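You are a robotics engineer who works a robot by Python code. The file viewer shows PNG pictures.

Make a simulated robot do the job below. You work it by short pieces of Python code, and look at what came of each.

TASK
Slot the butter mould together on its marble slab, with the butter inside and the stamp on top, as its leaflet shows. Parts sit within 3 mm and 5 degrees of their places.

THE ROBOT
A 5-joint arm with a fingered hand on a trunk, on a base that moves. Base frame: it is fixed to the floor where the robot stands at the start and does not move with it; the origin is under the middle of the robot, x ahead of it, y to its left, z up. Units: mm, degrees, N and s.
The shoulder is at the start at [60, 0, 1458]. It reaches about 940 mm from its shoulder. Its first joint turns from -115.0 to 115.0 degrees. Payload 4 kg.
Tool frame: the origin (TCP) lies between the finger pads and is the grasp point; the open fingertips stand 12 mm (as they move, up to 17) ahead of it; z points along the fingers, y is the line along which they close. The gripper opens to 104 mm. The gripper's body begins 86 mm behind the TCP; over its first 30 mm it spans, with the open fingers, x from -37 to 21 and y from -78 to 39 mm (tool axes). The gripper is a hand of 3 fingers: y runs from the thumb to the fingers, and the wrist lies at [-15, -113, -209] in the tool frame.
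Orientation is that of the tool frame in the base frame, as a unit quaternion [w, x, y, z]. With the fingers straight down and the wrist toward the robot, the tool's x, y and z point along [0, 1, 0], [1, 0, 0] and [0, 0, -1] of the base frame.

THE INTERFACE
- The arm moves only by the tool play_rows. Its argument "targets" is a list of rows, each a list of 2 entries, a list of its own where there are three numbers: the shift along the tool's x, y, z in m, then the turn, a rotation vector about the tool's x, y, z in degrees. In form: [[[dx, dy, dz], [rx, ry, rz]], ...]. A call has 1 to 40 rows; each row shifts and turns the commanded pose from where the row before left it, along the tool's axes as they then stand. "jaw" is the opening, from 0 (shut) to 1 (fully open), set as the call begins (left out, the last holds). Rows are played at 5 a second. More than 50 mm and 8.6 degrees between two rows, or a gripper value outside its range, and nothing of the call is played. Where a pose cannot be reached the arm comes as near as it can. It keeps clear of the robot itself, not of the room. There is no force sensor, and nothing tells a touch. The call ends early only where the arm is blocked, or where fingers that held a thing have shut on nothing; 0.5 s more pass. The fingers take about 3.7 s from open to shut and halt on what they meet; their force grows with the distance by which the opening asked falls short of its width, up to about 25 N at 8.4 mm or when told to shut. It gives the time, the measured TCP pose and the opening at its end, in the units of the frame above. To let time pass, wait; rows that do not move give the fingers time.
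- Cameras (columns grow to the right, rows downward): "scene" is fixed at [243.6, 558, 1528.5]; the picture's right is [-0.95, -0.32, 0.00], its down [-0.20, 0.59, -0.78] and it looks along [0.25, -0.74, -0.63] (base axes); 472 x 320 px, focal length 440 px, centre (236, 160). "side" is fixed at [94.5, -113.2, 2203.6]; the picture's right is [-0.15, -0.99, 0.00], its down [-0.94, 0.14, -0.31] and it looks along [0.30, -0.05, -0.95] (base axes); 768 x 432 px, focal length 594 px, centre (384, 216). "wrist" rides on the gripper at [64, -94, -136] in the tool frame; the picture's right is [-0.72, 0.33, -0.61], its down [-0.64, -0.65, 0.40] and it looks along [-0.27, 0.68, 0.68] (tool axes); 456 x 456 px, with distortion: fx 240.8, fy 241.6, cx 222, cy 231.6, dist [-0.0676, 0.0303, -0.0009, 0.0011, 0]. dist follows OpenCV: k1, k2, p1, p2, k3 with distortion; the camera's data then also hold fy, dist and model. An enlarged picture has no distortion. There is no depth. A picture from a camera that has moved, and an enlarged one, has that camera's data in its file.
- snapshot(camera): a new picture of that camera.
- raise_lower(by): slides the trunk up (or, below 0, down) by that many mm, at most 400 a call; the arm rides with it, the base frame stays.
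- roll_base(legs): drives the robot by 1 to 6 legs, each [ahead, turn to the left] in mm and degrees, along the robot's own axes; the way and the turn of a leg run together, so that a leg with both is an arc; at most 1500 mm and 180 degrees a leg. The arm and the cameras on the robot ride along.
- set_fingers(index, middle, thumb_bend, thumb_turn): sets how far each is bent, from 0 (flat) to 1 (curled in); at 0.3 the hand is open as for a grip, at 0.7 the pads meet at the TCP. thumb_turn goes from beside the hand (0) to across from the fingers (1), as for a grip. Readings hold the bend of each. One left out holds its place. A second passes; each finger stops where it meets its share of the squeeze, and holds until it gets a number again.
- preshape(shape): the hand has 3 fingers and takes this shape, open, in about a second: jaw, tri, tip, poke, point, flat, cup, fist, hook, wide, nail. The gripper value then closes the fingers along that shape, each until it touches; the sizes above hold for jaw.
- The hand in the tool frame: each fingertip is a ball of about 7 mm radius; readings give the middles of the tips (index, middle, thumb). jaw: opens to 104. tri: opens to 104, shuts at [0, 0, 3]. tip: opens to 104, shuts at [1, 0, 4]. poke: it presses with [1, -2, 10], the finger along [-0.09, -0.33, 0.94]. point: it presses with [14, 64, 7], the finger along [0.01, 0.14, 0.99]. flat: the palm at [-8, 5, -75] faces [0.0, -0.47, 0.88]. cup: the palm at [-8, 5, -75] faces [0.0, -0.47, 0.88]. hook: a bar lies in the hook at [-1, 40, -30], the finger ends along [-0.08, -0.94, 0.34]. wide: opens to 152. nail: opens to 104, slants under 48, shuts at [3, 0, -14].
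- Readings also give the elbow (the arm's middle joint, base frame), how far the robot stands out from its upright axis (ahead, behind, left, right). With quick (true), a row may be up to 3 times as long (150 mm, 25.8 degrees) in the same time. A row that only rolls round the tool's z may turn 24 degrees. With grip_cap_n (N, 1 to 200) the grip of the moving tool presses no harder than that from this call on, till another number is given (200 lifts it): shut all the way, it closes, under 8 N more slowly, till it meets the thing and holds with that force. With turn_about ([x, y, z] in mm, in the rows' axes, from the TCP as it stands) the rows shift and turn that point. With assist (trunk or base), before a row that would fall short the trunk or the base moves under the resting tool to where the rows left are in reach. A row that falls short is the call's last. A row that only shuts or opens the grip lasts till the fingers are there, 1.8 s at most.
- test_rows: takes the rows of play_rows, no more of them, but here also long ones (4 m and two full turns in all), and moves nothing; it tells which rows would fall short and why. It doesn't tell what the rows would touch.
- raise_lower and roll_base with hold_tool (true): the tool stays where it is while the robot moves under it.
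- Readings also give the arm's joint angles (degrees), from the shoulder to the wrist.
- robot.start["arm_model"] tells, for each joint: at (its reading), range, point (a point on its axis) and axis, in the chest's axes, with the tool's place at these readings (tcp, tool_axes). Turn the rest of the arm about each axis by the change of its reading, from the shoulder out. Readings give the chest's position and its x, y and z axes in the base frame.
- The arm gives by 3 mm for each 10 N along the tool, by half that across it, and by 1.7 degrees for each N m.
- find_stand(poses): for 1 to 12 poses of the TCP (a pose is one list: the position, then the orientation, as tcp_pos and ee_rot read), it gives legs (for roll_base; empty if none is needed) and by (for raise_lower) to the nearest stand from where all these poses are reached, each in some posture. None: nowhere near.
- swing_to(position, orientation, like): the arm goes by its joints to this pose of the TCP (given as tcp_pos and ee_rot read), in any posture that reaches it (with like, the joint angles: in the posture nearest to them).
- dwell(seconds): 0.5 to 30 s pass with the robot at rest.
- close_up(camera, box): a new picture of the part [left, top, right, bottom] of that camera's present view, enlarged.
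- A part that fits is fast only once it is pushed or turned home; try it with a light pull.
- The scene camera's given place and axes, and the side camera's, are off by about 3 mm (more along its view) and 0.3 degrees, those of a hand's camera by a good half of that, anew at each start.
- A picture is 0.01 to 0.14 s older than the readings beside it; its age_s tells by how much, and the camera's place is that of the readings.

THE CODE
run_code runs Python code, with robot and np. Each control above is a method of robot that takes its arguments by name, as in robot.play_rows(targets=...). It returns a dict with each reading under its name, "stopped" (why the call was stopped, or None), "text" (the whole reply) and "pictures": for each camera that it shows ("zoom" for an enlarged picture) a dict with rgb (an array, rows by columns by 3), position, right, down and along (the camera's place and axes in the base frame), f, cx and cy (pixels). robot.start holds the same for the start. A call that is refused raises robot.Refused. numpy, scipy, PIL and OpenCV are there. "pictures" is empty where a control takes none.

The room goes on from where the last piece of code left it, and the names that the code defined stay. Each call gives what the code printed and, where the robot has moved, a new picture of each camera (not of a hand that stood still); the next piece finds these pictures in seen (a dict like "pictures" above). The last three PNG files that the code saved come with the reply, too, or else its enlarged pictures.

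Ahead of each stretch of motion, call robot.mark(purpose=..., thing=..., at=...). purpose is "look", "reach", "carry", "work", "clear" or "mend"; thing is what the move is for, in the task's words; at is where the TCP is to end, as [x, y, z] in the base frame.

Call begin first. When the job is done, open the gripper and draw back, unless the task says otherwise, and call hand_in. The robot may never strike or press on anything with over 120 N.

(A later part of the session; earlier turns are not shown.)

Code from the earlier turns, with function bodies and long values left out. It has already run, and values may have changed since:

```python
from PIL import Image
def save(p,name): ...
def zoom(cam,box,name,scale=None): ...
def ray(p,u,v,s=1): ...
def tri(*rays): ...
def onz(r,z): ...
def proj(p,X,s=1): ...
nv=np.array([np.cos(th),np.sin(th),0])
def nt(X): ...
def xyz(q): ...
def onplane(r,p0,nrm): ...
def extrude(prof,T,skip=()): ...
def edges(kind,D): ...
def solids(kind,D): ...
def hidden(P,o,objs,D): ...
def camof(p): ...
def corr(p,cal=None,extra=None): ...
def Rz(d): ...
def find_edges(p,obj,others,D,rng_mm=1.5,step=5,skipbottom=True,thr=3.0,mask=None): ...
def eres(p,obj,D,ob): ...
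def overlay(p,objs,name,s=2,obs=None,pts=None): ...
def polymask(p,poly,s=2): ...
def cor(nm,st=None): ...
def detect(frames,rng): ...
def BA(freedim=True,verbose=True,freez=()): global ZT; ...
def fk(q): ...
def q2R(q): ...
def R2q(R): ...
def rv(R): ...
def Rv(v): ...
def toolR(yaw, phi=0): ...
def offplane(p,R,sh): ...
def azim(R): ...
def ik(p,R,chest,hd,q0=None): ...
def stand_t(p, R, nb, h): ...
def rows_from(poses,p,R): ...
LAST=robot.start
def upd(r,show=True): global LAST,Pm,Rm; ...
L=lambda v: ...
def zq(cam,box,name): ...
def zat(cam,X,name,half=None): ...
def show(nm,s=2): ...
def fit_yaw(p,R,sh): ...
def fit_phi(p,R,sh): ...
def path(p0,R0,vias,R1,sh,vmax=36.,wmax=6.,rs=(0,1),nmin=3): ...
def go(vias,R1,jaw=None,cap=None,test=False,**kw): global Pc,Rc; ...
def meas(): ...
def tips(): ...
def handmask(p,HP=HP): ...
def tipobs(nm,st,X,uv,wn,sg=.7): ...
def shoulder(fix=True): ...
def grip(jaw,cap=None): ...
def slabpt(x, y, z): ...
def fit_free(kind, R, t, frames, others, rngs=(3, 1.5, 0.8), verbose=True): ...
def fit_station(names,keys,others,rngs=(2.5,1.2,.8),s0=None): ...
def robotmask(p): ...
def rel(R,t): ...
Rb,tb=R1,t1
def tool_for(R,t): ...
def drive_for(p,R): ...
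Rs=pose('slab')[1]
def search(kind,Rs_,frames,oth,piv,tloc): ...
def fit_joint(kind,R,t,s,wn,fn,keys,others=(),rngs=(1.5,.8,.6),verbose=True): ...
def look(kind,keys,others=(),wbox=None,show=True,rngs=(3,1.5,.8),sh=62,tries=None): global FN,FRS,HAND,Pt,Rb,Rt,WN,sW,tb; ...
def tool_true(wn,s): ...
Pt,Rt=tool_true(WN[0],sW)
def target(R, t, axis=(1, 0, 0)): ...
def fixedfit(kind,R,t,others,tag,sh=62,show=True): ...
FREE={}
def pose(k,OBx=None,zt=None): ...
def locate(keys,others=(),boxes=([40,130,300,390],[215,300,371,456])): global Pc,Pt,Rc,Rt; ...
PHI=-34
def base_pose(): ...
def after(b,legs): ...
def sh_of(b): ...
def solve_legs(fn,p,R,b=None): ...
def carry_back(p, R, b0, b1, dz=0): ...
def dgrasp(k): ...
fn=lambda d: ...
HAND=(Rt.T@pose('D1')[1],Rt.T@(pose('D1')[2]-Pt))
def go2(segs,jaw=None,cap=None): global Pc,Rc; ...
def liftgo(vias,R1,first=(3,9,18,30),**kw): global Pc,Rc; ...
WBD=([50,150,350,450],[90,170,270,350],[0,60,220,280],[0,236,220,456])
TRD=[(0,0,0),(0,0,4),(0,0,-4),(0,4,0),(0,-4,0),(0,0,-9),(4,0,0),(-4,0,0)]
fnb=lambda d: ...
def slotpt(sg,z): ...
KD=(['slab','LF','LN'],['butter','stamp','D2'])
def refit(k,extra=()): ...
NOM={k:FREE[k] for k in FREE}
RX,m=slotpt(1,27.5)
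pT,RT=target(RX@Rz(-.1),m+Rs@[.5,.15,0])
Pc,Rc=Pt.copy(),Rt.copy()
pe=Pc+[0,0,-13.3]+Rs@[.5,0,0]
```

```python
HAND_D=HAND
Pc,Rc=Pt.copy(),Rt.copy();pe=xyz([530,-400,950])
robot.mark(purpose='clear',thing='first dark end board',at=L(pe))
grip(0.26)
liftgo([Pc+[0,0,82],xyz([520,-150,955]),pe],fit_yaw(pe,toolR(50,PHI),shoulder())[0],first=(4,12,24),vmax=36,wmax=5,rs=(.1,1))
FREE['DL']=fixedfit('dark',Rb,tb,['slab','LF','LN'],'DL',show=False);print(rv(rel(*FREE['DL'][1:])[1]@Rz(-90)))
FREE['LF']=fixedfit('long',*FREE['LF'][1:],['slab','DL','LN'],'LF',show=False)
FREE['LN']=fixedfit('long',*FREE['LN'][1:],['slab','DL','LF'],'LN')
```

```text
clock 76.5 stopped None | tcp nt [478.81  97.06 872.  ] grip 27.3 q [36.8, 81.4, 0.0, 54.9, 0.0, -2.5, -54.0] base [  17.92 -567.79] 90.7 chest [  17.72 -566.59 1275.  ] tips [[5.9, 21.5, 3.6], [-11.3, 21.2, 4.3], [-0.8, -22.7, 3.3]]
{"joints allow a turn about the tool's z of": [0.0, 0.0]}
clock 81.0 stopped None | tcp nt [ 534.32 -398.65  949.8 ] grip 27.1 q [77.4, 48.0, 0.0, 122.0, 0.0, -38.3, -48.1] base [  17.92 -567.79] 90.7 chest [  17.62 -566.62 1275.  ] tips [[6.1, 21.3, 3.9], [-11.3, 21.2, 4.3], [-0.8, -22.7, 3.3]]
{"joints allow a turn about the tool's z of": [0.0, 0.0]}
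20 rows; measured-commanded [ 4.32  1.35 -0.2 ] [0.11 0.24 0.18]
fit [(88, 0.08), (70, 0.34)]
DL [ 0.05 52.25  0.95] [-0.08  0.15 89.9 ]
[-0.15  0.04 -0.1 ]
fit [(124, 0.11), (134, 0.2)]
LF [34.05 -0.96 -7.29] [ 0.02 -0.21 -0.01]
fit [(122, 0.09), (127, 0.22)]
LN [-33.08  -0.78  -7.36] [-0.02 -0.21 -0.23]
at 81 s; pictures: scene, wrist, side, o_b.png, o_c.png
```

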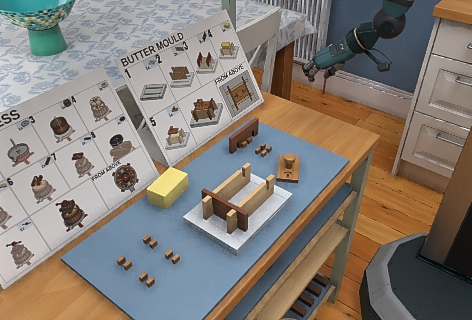

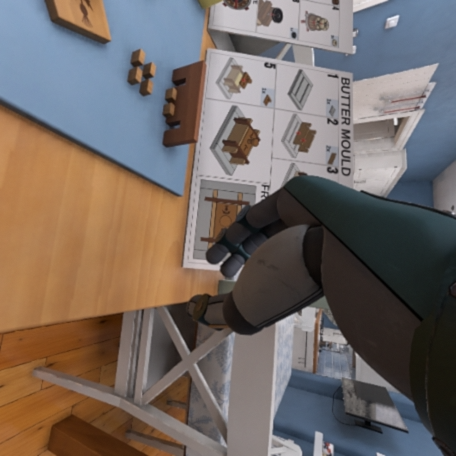

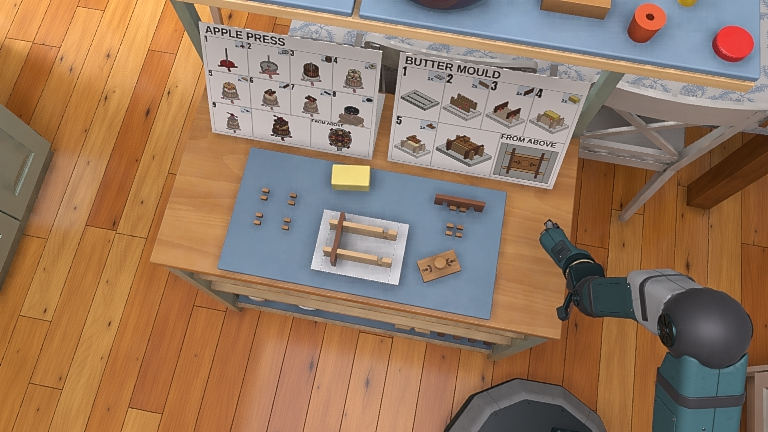

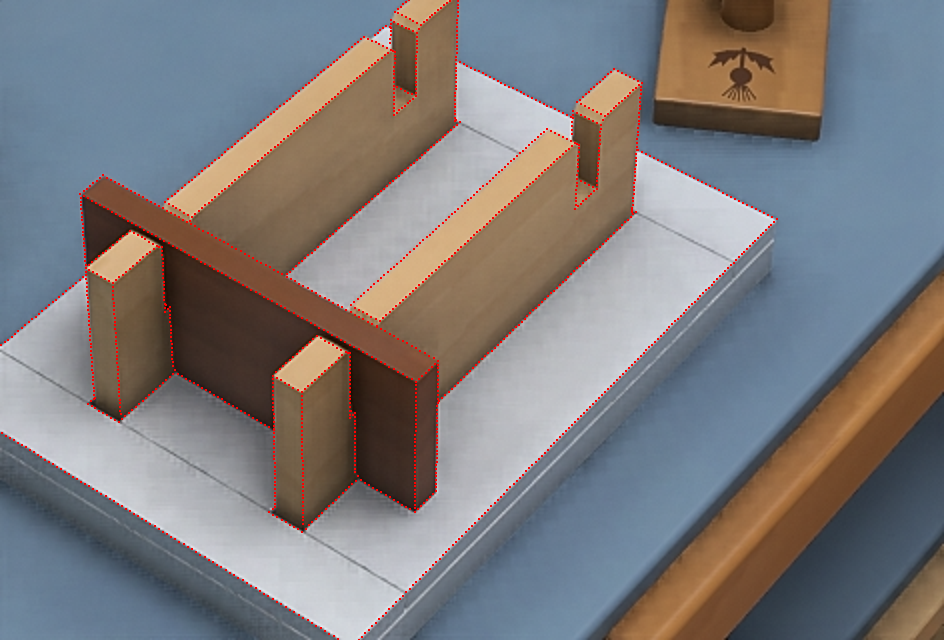

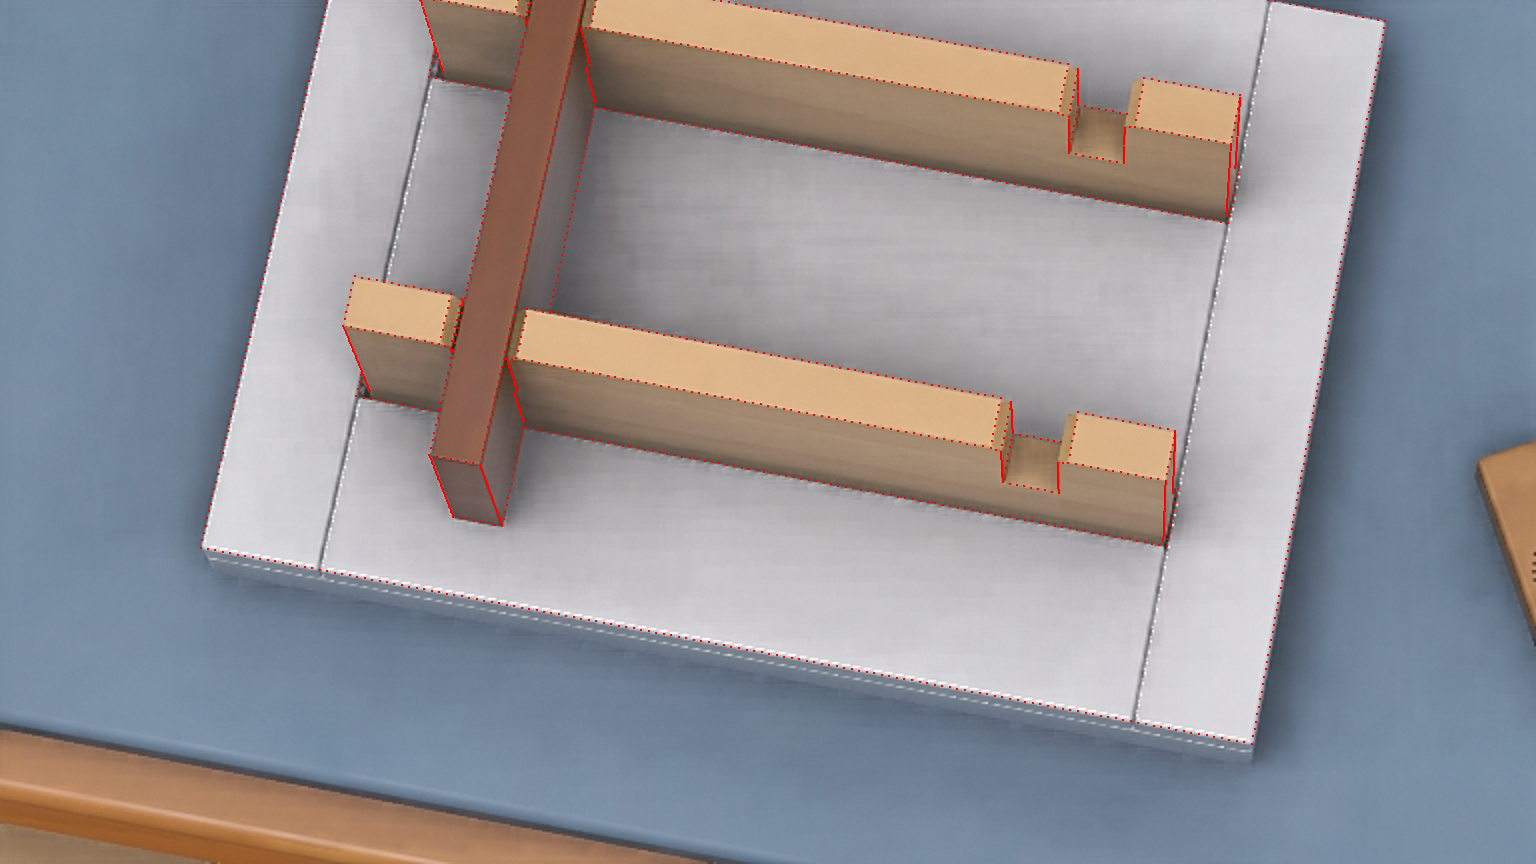

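```python
pg,Rg=dgrasp('D2');fn=lambda d:[[d,0],[50,-20.7]]
legs=solve_legs(fn,pg,Rg);b1=after(base_pose(),legs);print(legs,b1,ik(pg,Rg,xyz([b1[0],b1[1],1275]),b1[2]-19.2))
robot.mark(purpose='reach',thing='second dark end board',at=L(pg))
upd(robot.roll_base(legs=legs))
Pc,Rc=meas();Rg,d=fit_phi(pg,Rg,shoulder());print(d)
go([xyz([600,-40,955]),pg+[0,0,95],pg+[0,0,45]],Rg,jaw=0.3,vmax=34,wmax=5)
p=locate(['D2','stamp'],['LF','LN','slab','DL'],boxes=([0,130,260,390],[0,250,200,450]))
overlay(p,[pose(k) for k in('D2','stamp')],'o_a',pts=tips())
```

```text
[[749.2252236582401, 0.0], [50.0, -20.7]] [ 13.86 231.56  70.21] (array([107.16,  82.3 ,  58.38,  -9.21, -48.25]), np.float64(0.0037755023894429154))
clock 86.5 stopped None | tcp nt [555.99 207.8  948.9 ] grip 27.1 q [77.5, 48.1, 0.0, 121.9, 0.0, -38.4, -48.2] base [ 17.44 233.31] 70.3 chest [  13.02  235.06 1274.7 ] tips [[6.1, 21.3, 3.9], [-11.3, 21.2, 4.3], [-0.8, -22.7, 3.3]]
-0.32685581991901985
clock 89.8 stopped None | tcp nt [ 620.91 -172.92  894.8 ] grip 28.6 q [107.2, 75.5, 0.0, 64.1, 0.0, -8.2, -48.5] base [ 17.44 233.31] 70.3 chest [  12.96  234.93 1274.7 ] tips [[6.2, 22.9, 5.3], [-11.0, 21.9, 4.0], [0.4, -23.2, 2.7]]
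{"joints allow a turn about the tool's z of": [0.0, 0.0]}
14 rows; measured-commanded [-1.4   1.97 -1.14] [ 0.09  0.09 -0.04]
station [ 0.26  0.34 -0.37 -0.12  0.1   0.11] [('w28_0', 'D2', 109, 0.12), ('w28_1', 'D2', 53, 0.12), ('w28_1', 'stamp', 11, 0.11)]
true-read [-0.02 -1.19  0.75] [-0.07 -0.19 -0.17]
at 90 s; pictures: scene, wrist, side, o_a.png
```

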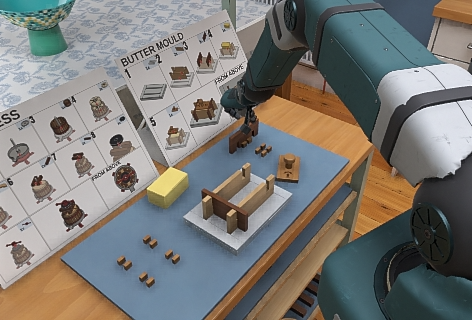

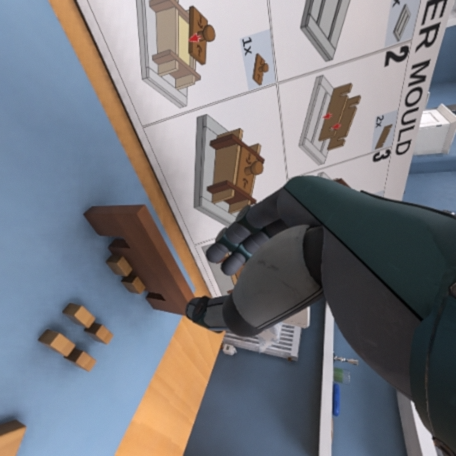

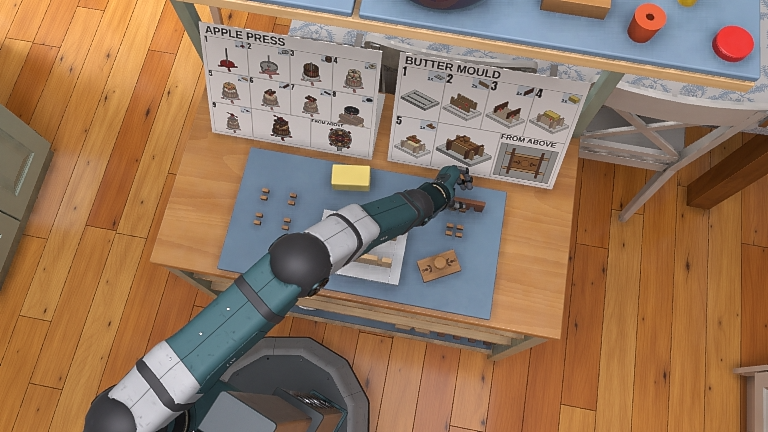

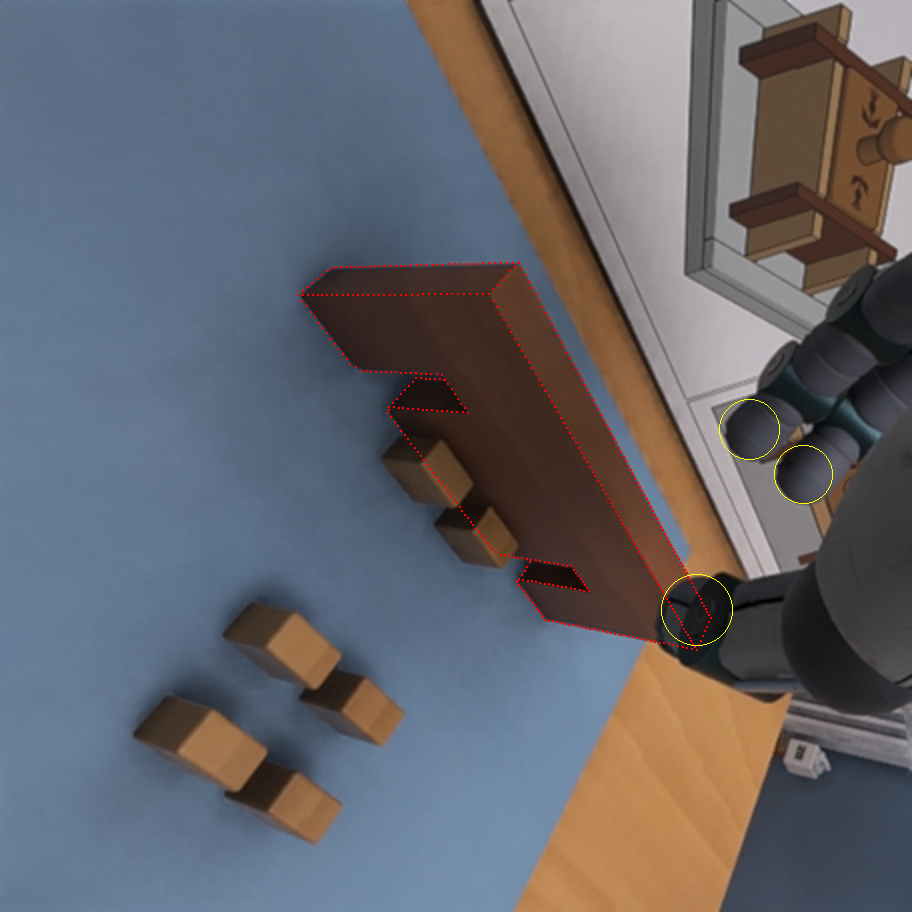

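```python
pg,Rg=dgrasp('D2');pg=pg-0.5*nv;Rg,d=fit_phi(pg,Rg,shoulder());print(d)
go([pg+[0,0,28],pg],Rg,vmax=16)
grip(0,18);upd(robot.dwell(seconds=1.5));print(LAST['bend'])
assert 1.0<LAST['grip_width']<7
p=locate(['D2','stamp'],['LF','LN','slab','DL'],boxes=([40,130,300,390],[0,250,200,450]))
HAND=(Rt.T@pose('D2')[1],Rt.T@(pose('D2')[2]-Pt));YAW0=0
RX,m=slotpt(-1,1);pT,RT=tool_for(RX,m)
robot.mark(purpose='carry',thing='second dark end board',at=L(pT))
pe=xyz([555,310,962])
liftgo([Pc+[0,0,112],xyz([590,-20,964]),pe],fit_yaw(pe,Rc,shoulder())[0],vmax=32,wmax=4)
look('dark',['slab','LF','LN','DL'],['butter','stamp'],wbox=WBD,tries=TRD)
pT,RT=tool_for(RX,m);fnb=lambda d:[[-30,20.6],[d,0]]
legs=solve_legs(fnb,pT,RT);b2=after(base_pose(),legs);print(legs,b2,azim(RT),ik(pT,RT,xyz([b2[0],b2[1],1274]),b2[2]-19.2),HAND[1],rv(HAND[0]@HAND_D[0].T))
```

```text
-0.522466975680747
clock 91.1 stopped None | tcp nt [ 622.34 -174.01  849.7 ] grip 28.6 q [107.3, 82.9, 0.0, 57.3, 0.0, -8.8, -48.5] base [ 17.44 233.31] 70.3 chest [  12.99  234.84 1274.7 ] tips [[6.2, 22.9, 5.3], [-11.0, 21.9, 4.0], [0.4, -23.2, 2.7]]
{"joints allow a turn about the tool's z of": [0.0, 0.0]}
5 rows; measured-commanded [ 0.54  0.88 -1.24] [ 0.29  0.09 -0.04]
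clock 93.0 stopped None | tcp nt [ 625.81 -175.77  852.5 ] grip 1.4 q [107.2, 82.8, 0.0, 57.0, 0.0, -8.7, -48.8] base [ 17.44 233.31] 70.3 chest [  14.51  234.73 1275.4 ] tips [[14.2, 5.4, 4.6], [-12.9, 7.0, 3.8], [1.3, -12.0, 2.7]]
{"joints allow a turn about the tool's z of": [0.0, 0.0]}
clock 94.5 stopped None | tcp nt [ 622.98 -174.64  849.9 ] grip 1.9 q [107.2, 82.9, 0.0, 57.1, 0.0, -8.6, -48.9] base [ 17.44 233.31] 70.3 chest [  13.91  234.94 1275.4 ] tips [[0.5, 7.4, 3.6], [-12.9, 7.0, 3.8], [-1.4, -11.8, 3.2]]
[0.69, 0.7, 0.67, 1.0]
station [ 0.52 -0.19 -1.87  0.36 -0.01 -0.39] [('w29_0', 'D2', 76, 0.44), ('w29_1', 'D2', 10, 0.35)]
true-read [-0.01  1.26  0.63] [-0.14  0.21  0.41]
clock 99.6 stopped None | tcp nt [559.71 307.79 962.3 ] grip 1.9 q [66.5, 45.7, 0.0, 123.6, 0.0, -38.0, -49.2] base [ 17.44 233.31] 70.3 chest [  13.95  236.33 1275.7 ] tips [[13.1, 4.3, 3.7], [-10.4, 8.2, 4.5], [0.7, -12.7, 2.9]]
{"joints allow a turn about the tool's z of": [0.0, 0.0]}
23 rows; measured-commanded [ 4.71 -2.21  0.3 ] [-0.25 -0.12 -0.54]
score 188
joint [ 1.28  1.65 -0.61  0.11 -0.06  0.14] w30_0:None:118:0.19 w30_0:slab:5:0.10 w30_1:None:183:0.14 w30_2:None:114:0.19 w30_3:None:81:0.09 w30_3:slab:7:0.22 s30:None:62:0.12 t30:None:101:0.13
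ALL   [ 74.96 261.06  91.03] [-2.03  6.91 45.7 ]
wrist [ 75.01 261.03  90.97] [-2.05  6.98 45.67]
fixed [ 75.1  261.31  90.42] [-1.6   7.09 46.  ]
in-hand change [ 1.98 -6.5  -0.88] [ 2.87  0.43 -8.37]
[[-30.0, 20.6], [-818.042480009673, 0.0]] [  18.75 -611.07   90.68] 50.91295772903084 (array([ 39.77,  74.2 ,  76.5 , -25.25, -43.96]), np.float64(0.0032000624030605706)) [26.37 -7.96 28.33] [  3.64  -0.67 -14.07]
at 100 s; pictures: scene, wrist, side, o_a.png, o_b.png, o_c.png
```

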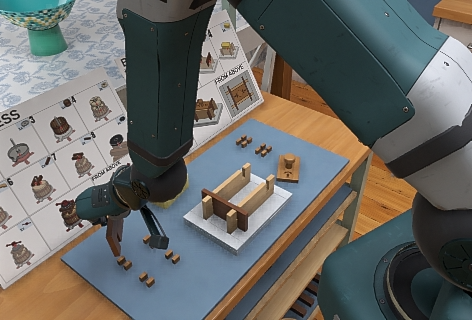

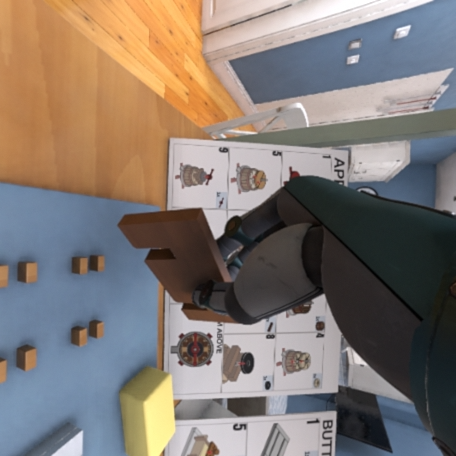

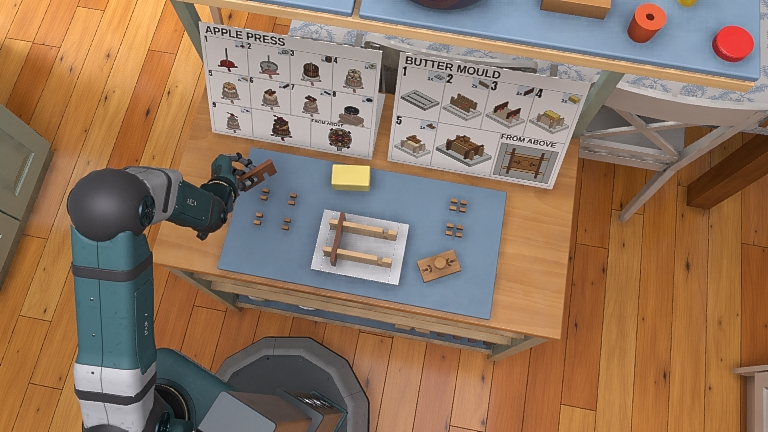

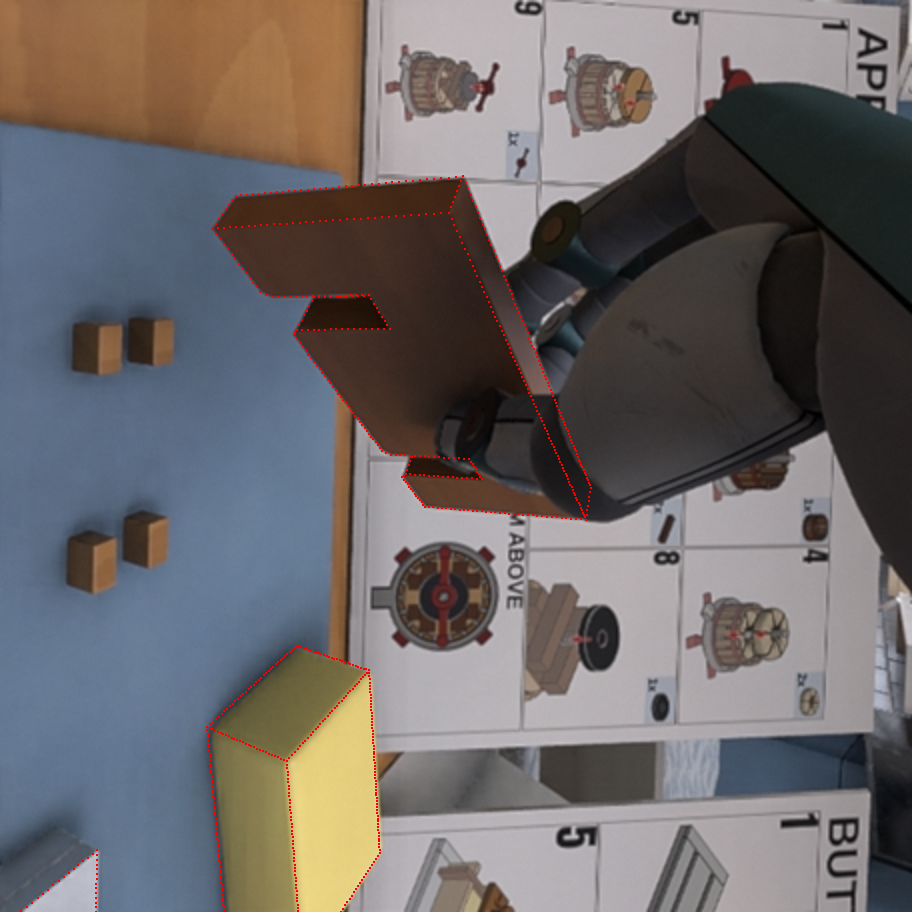

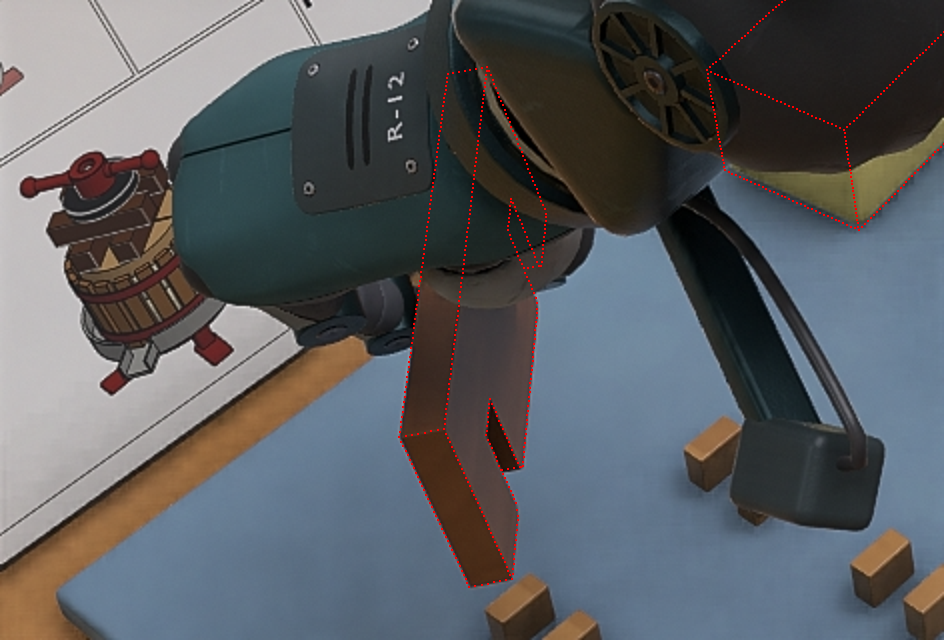

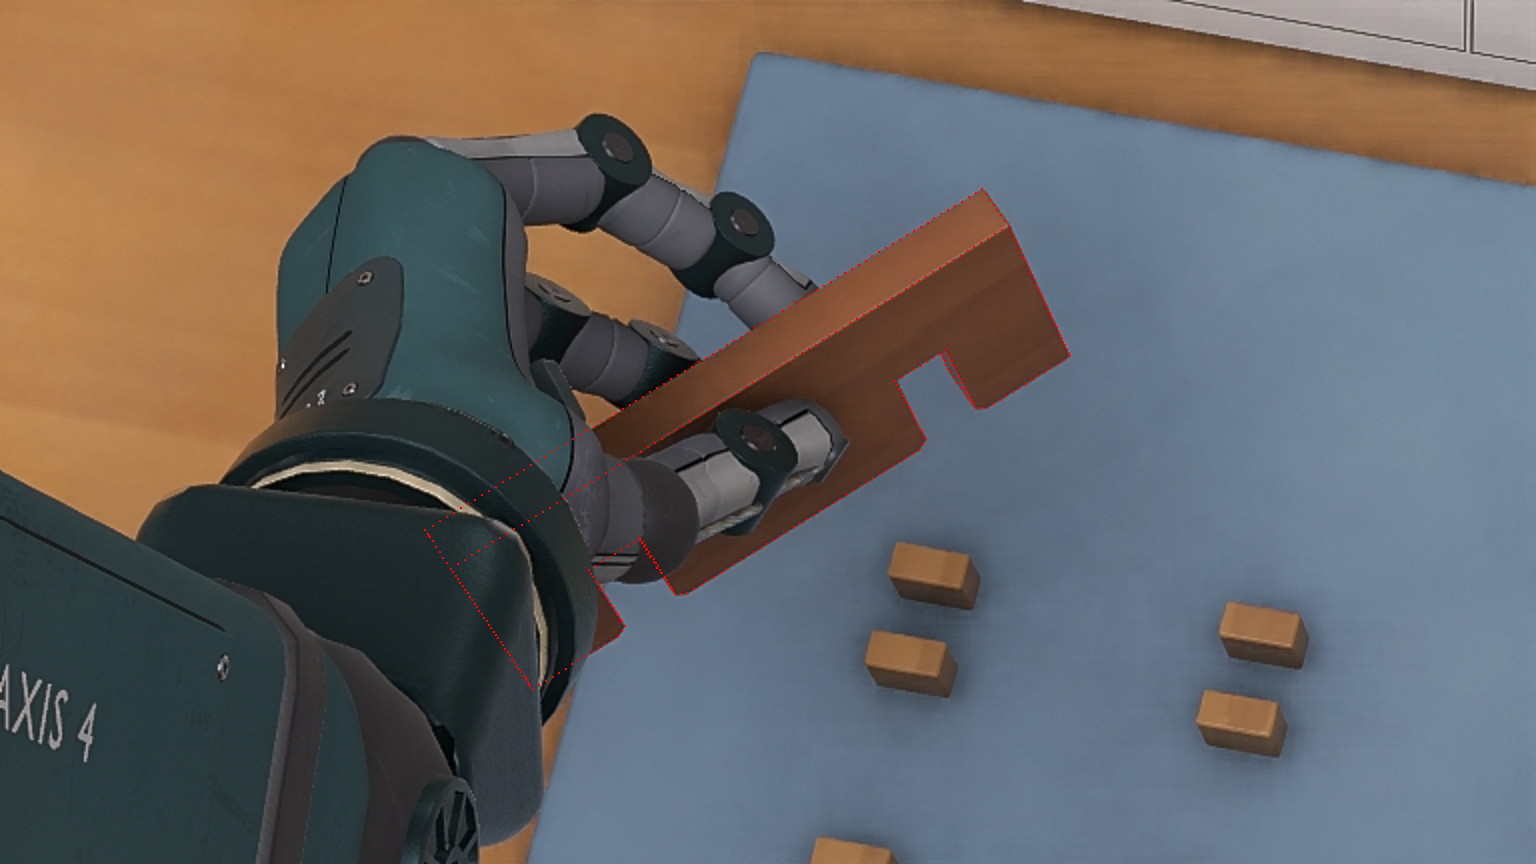

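```python
import io,contextlib
def quiet(f,*a,**k):
    b=io.StringIO()
    with contextlib.redirect_stdout(b): r=f(*a,**k)
    print('\n'.join(l for l in b.getvalue().split('\n') if l.startswith(('ALL','in-hand','score'))));return r
TRD2=TRD+[(0,0,9),(0,0,14)]
for i in range(2):
    upd(robot.dwell(seconds=0.5));print(LAST['bend'])
    quiet(look,'dark',['slab','LF','LN','DL'],['butter','stamp'],wbox=WBD,tries=TRD2,show=False);print(HAND[1])
Image.new('RGB',(8,8)).save('x.png')
```

```text
clock 100.1 stopped None | tcp nt [559.74 308.33 962.2 ] grip 0.5 q [66.4, 45.7, 0.0, 123.6, 0.0, -38.0, -49.2] base [ 17.44 233.31] 70.3 chest [  13.92  236.43 1275.7 ] tips [[0.8, 8.5, 5.1], [-11.6, 4.2, 1.8], [3.6, -12.3, 2.8]]
[0.67, 0.71, 0.68, 1.0]
score 131
ALL   [ 80.14 264.45  89.71] [-2.6   1.49 40.33]
in-hand change [-0.69  3.73  1.14] [-1.12 -1.95  6.63]
[25.67 -4.24 29.48]
clock 100.6 stopped None | tcp nt [559.77 308.23 962.2 ] grip 1.7 q [66.4, 45.7, 0.0, 123.6, 0.0, -38.0, -49.2] base [ 17.44 233.31] 70.3 chest [  13.92  236.43 1275.7 ] tips [[10.3, 5.3, 4.9], [-10.5, 7.0, 2.7], [4.6, -13.6, 3.0]]
[0.68, 0.7, 0.67, 0.99]
score 252
ALL   [ 75.11 270.63  87.73] [ 3.97  3.02 36.37]
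in-hand change [ 7.59  1.   -2.94] [1.67 6.36 4.  ]
[33.26 -3.24 26.54]
at 101 s; pictures: scene, wrist, side, x.png
```

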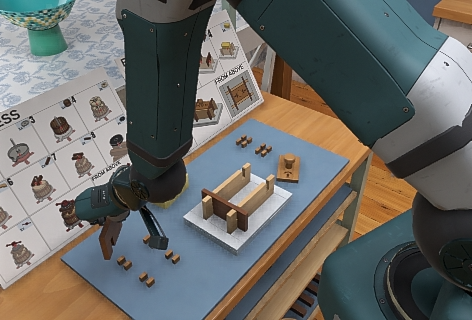

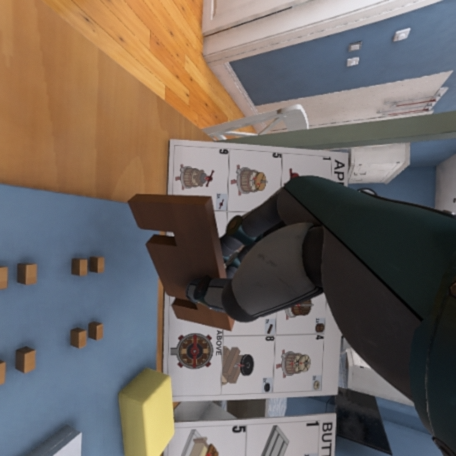

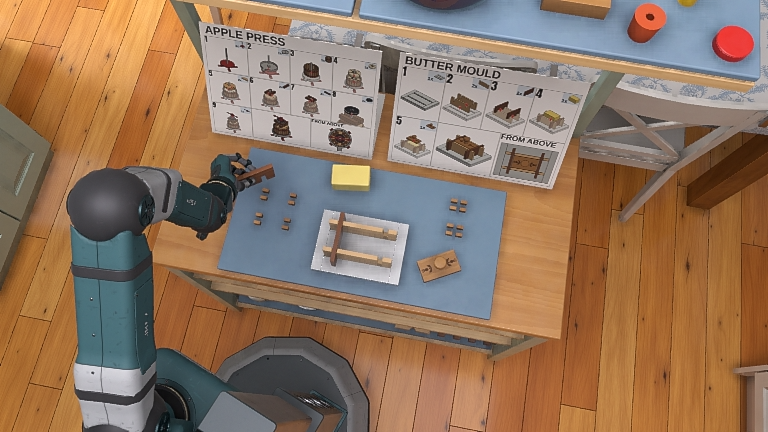

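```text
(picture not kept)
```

```python
upd(robot.play_rows(targets=[[[0,0,0],[0,0,0]]],grip_cap_n=10));print(LAST['bend'])
quiet(look,'dark',['slab','LF','LN','DL'],['butter','stamp'],wbox=WBD,tries=TRD2,show=True);print(HAND[1])
```

```text
clock 101.3 stopped None | tcp nt [559.77 308.23 962.2 ] grip 1.6 q [66.4, 45.7, 0.0, 123.6, 0.0, -38.0, -49.2] base [ 17.44 233.31] 70.3 chest [  13.92  236.43 1275.7 ] tips [[6.0, 7.3, 5.4], [-10.7, 6.9, 3.5], [3.2, -12.1, 3.3]]
{"joints allow a turn about the tool's z of": [0.0, 0.0]}
[0.68, 0.7, 0.67, 1.0]
score 228
ALL   [ 79.05 267.25  89.1 ] [ 0.63  0.89 35.12]
in-hand change [-4.82  0.93  1.75] [ 0.36 -4.05  1.71]
[28.44 -2.31 28.29]
at 101 s; pictures: scene, wrist, side, o_a.png, o_b.png, o_c.png
```

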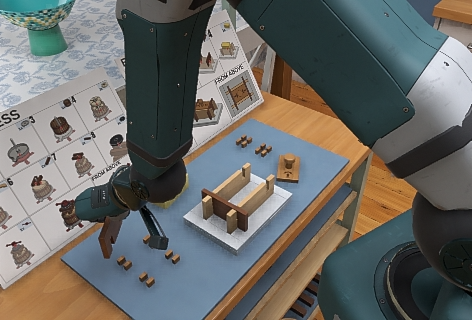

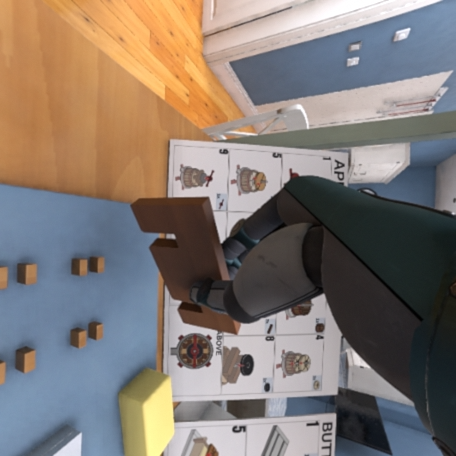

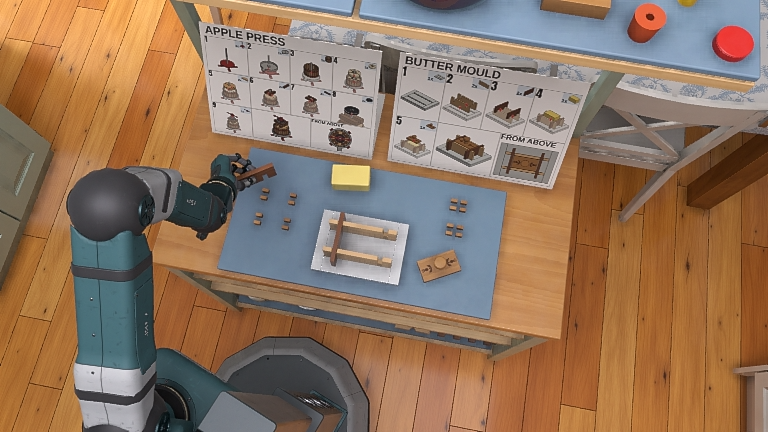

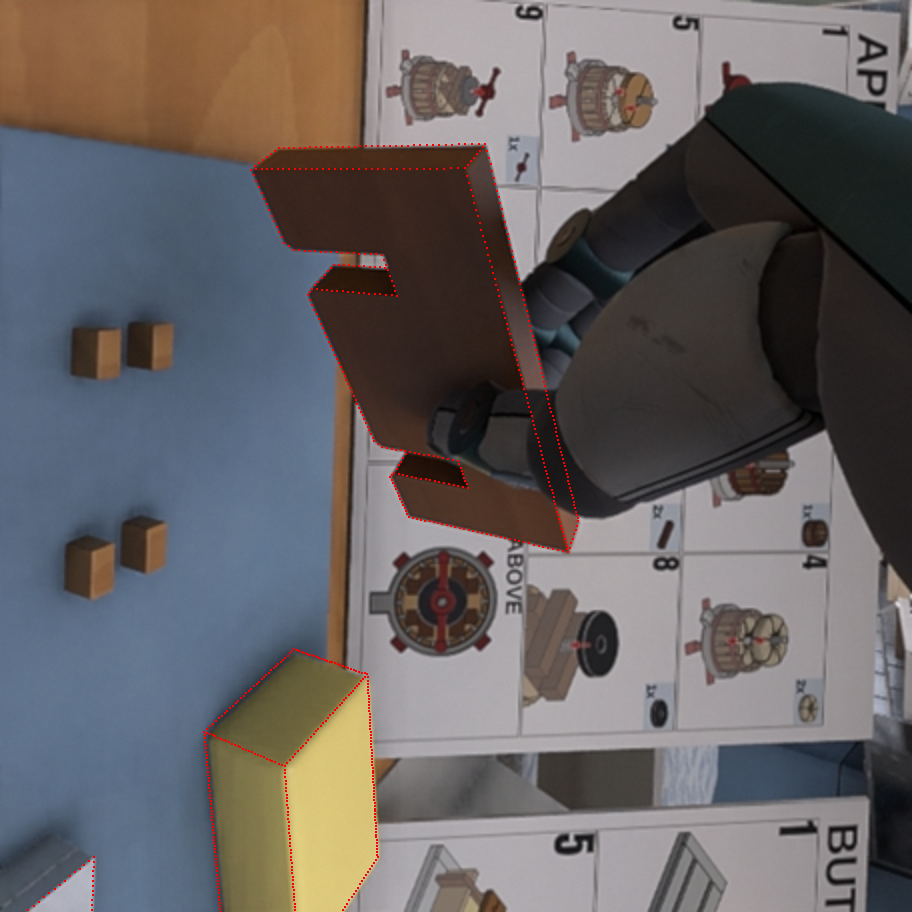

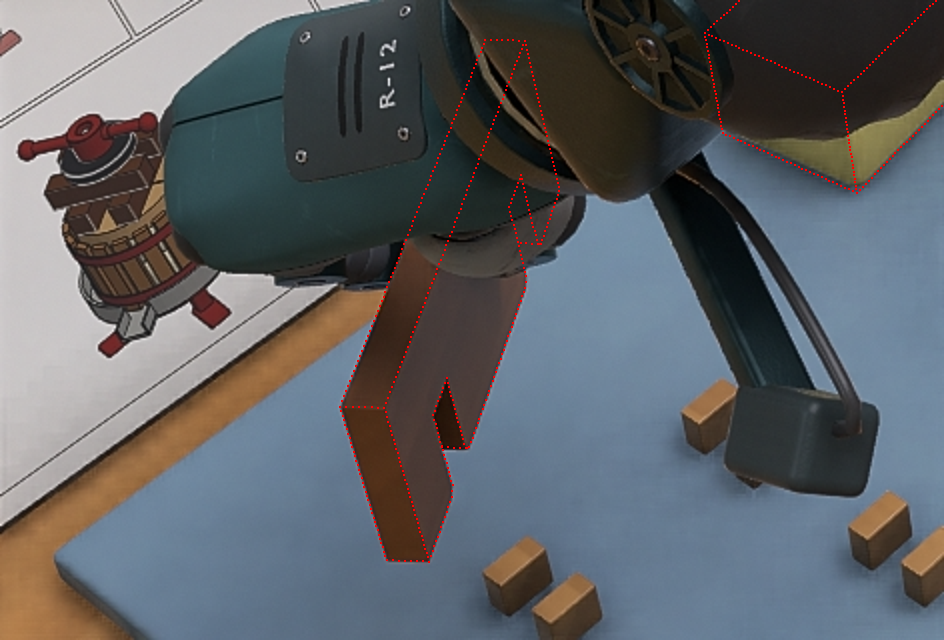

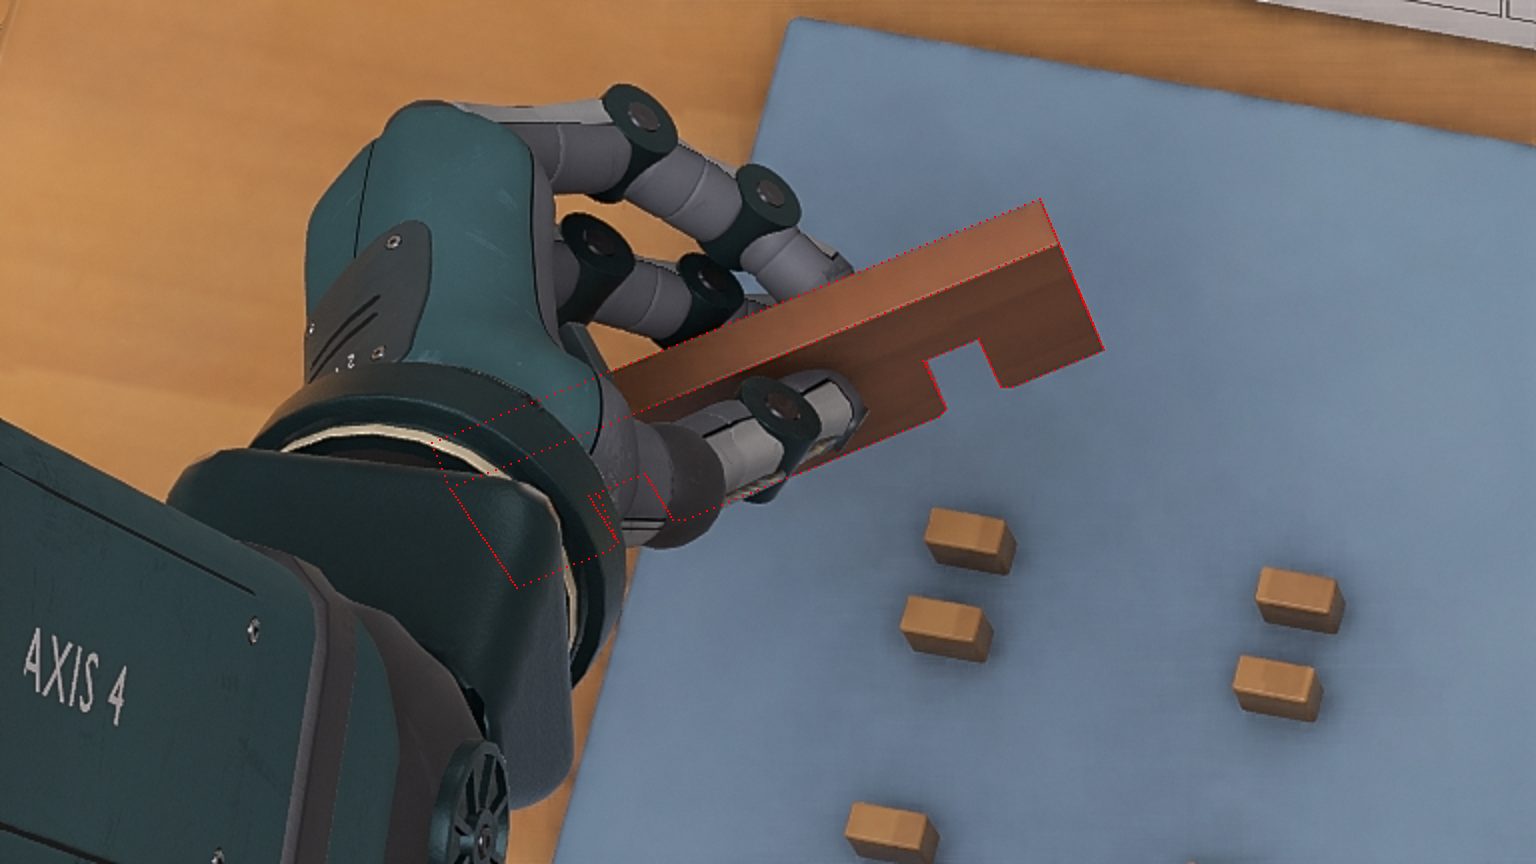

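```python
for i in range(2):
    upd(robot.dwell(seconds=0.5));print(LAST['bend'])
    quiet(look,'dark',['slab','LF','LN','DL'],['butter','stamp'],wbox=WBD,tries=TRD,show=False);print(HAND[1])
RX,m=slotpt(-1,1);pT,RT=tool_for(RX,m);fnb=lambda d:[[-30,20.5],[d,0]]
legs=solve_legs(fnb,pT,RT);b2=after(base_pose(),legs);print(legs,b2,azim(RT),ik(pT,RT,xyz([b2[0],b2[1],1274]),b2[2]-19.2),rv(HAND[0]@HAND_D[0].T))
for y in(-79,-62,-40,-20,-10,10):print(RT.T@(slabpt(-28.4,y,52.2)-pT),RT.T@(slabpt(29,y,52.2)-pT))
Image.new('RGB',(8,8)).save('x.png')
```

```text
clock 101.8 stopped None | tcp nt [559.77 308.23 962.2 ] grip 1.5 q [66.4, 45.7, 0.0, 123.6, 0.0, -38.0, -49.2] base [ 17.44 233.31] 70.3 chest [  13.92  236.43 1275.7 ] tips [[7.1, 5.7, 5.6], [-10.7, 6.9, 3.5], [1.0, -13.3, 3.9]]
[0.68, 0.7, 0.67, 1.0]
score 220
ALL   [ 76.52 266.01  89.33] [ 0.98  3.71 40.35]
in-hand change [ 0.4  -2.61 -0.23] [-1.07  1.39 -5.64]
[28.84 -4.91 28.06]
clock 102.3 stopped None | tcp nt [559.77 308.23 962.2 ] grip 1.4 q [66.4, 45.7, 0.0, 123.6, 0.0, -38.0, -49.2] base [ 17.44 233.31] 70.3 chest [  13.92  236.43 1275.7 ] tips [[7.1, 5.7, 5.6], [-11.1, 7.5, 3.6], [0.9, -12.8, 3.2]]
[0.68, 0.69, 0.67, 1.0]
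score 234
ALL   [ 75.83 265.1   89.83] [ 0.62  4.99 41.71]
in-hand change [-0.37 -0.99  0.01] [ 0.31  0.13 -1.9 ]
[28.47 -5.9  28.07]
[[-30.0, 20.5], [-848.0765866574405, 0.0]] [  17.57 -641.02   90.58] 52.497499711570256 (array([ 38.08,  76.84,  69.09, -19.63, -47.97]), np.float64(0.0038788180035808886)) [ 3.78  1.28 -9.28]
[ 19.38 -26.96 -31.29] [-26.49 -26.39   3.22]
[ 20.28 -10.01 -30.37] [-25.59  -9.43   4.13]
[ 21.44  11.93 -29.19] [-24.43  12.5    5.31]
[ 22.5   31.87 -28.12] [-23.37  32.45   6.38]
[ 23.03  41.84 -27.58] [-22.84  42.42   6.92]
[ 24.09  61.78 -26.51] [-21.78  62.36   7.99]
at 102 s; pictures: scene, wrist, side, x.png
```

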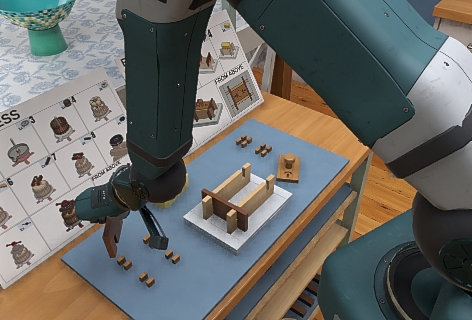

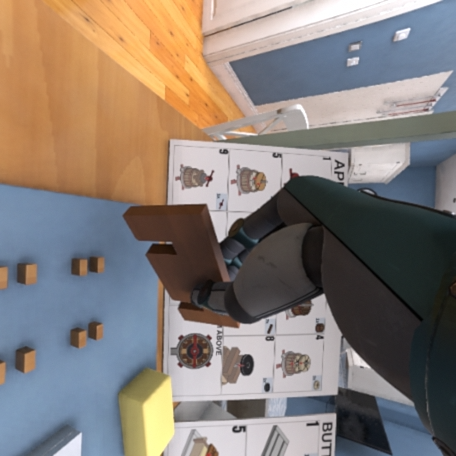

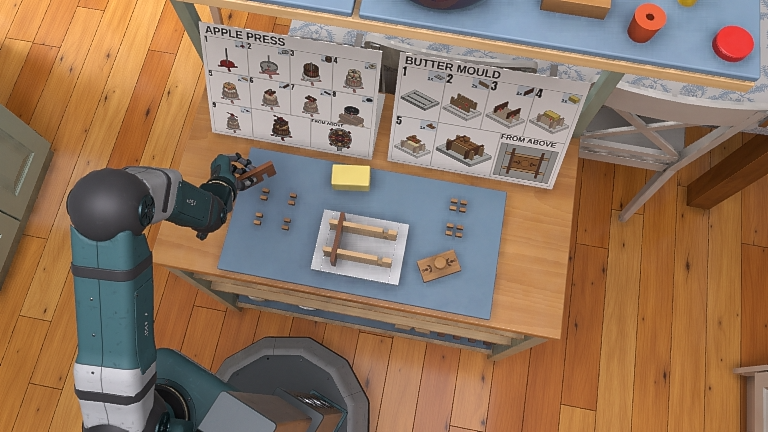

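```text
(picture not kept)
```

```python
for s_ in(1.0,0.7):
    upd(robot.dwell(seconds=s_));print(LAST['bend'])
    quiet(look,'dark',['slab','LF','LN','DL'],['butter','stamp'],wbox=WBD,tries=TRD,show=False);print(HAND[1])
RX,m=slotpt(-1,1);pT,RT=tool_for(RX,m)
legs=solve_legs(fnb,pT,RT);b2=after(base_pose(),legs);print(legs,b2,azim(RT),ik(pT,RT,xyz([b2[0],b2[1],1274]),b2[2]-19.2))
Image.new('RGB',(8,8)).save('x.png')
```

```text
clock 103.3 stopped None | tcp nt [559.77 308.23 962.2 ] grip 1.6 q [66.4, 45.7, 0.0, 123.6, 0.0, -38.0, -49.2] base [ 17.44 233.31] 70.3 chest [  13.92  236.43 1275.7 ] tips [[7.1, 5.7, 5.6], [-11.1, 7.5, 3.6], [0.0, -13.7, 3.6]]
[0.69, 0.69, 0.67, 1.0]
score 248
ALL   [ 75.09 263.36  90.22] [-0.25  7.47 44.16]
in-hand change [-1.03 -1.85 -0.11] [ 0.56  0.17 -3.46]
[27.44 -7.75 27.96]
clock 104.0 stopped None | tcp nt [559.77 308.23 962.2 ] grip 1.6 q [66.4, 45.7, 0.0, 123.6, 0.0, -38.0, -49.2] base [ 17.44 233.31] 70.3 chest [  13.92  236.43 1275.7 ] tips [[7.1, 5.7, 5.6], [-11.1, 7.5, 3.6], [0.0, -13.7, 3.6]]
[0.69, 0.69, 0.67, 1.0]
score 242
ALL   [ 75.05 263.28  90.25] [-0.25  7.59 44.29]
in-hand change [-0.03 -0.07  0.  ] [ 0.01  0.02 -0.13]
[27.41 -7.82 27.96]
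[[-30.0, 20.5], [-820.4444473328582, 0.0]] [  17.28 -613.39   90.58] 51.07368671292398 (array([ 39.5 ,  74.59,  76.47, -26.84, -46.03]), np.float64(0.003601426132995738))
at 104 s; pictures: scene, wrist, side, x.png
```

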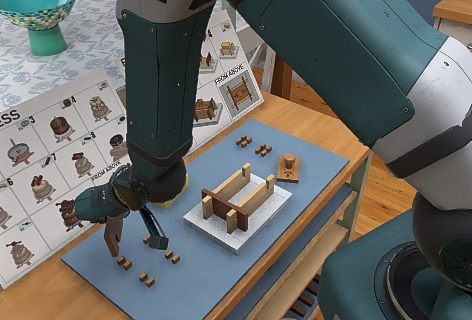

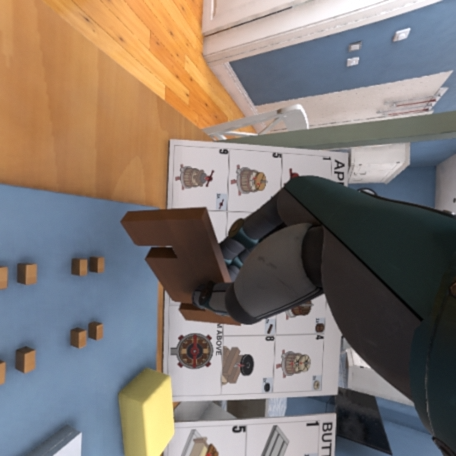

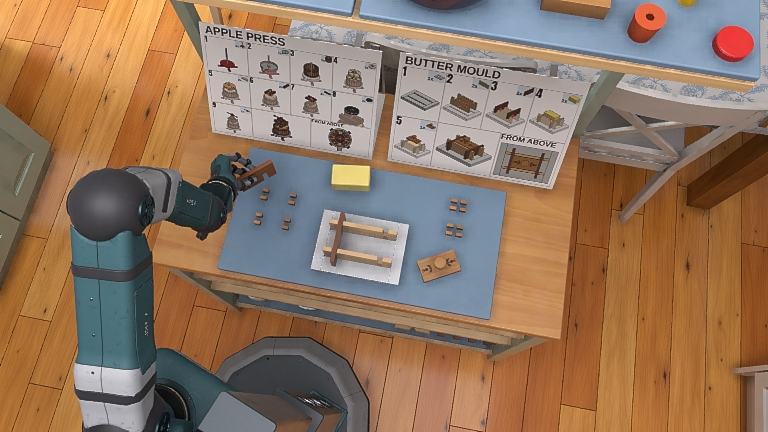

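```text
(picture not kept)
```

```python
upd(robot.roll_base(legs=legs));upd(robot.dwell(seconds=0.5))
quiet(look,'dark',['slab','stamp','LF','LN'],['butter','DL'],wbox=WBD,tries=TRD2,show=False);print(HAND[1])
pT,RT=tool_for(RX,m);b2=base_pose();print(drive_for(pT,RT),ik(pT,RT,xyz([b2[0],b2[1],1274]),b2[2]-19.2))
Image.new('RGB',(8,8)).save('x.png')
```

```text
clock 109.5 stopped None | tcp nt [ 496.74 -347.89  961.9 ] grip 2.6 q [66.4, 45.6, 0.0, 123.8, 0.0, -38.1, -49.2] base [   7.69 -604.39] 89.6 chest [   6.95 -601.05 1274.8 ] tips [[6.1, 6.2, 4.3], [-11.1, 7.5, 3.6], [0.0, -13.7, 3.6]]
clock 110.0 stopped None | tcp nt [ 496.87 -348.27  962.  ] grip 2.6 q [66.5, 45.6, 0.0, 123.8, 0.0, -38.0, -49.2] base [   7.66 -604.29] 89.6 chest [   6.89 -601.49 1274.8 ] tips [[6.1, 6.2, 4.3], [-11.1, 7.5, 3.6], [0.0, -13.7, 3.6]]
score 221
ALL   [  17.   -396.63   90.77] [-0.49  6.83 63.65]
in-hand change [ 0.22  0.7  -0.47] [-0.9   0.58  0.86]
[27.64 -7.12 27.49]
-7.010203845893172 (array([ 39.72,  74.28,  76.94, -26.34, -47.7 ]), np.float64(0.6055439312747549))
at 110 s; pictures: scene, wrist, side, x.png
```

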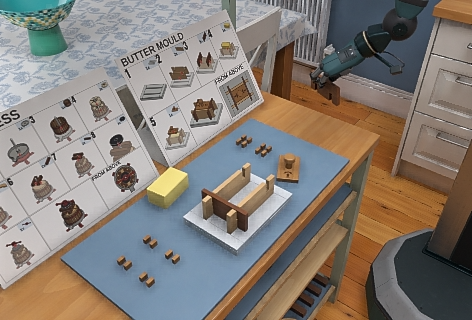

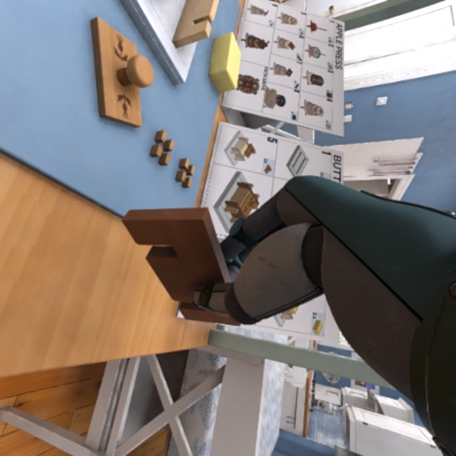

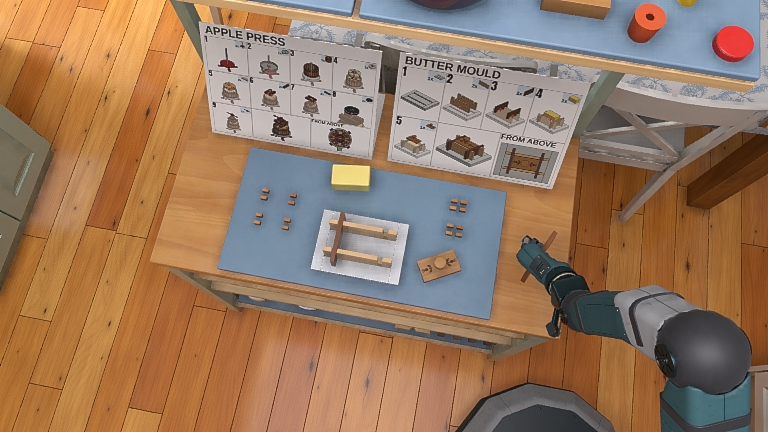

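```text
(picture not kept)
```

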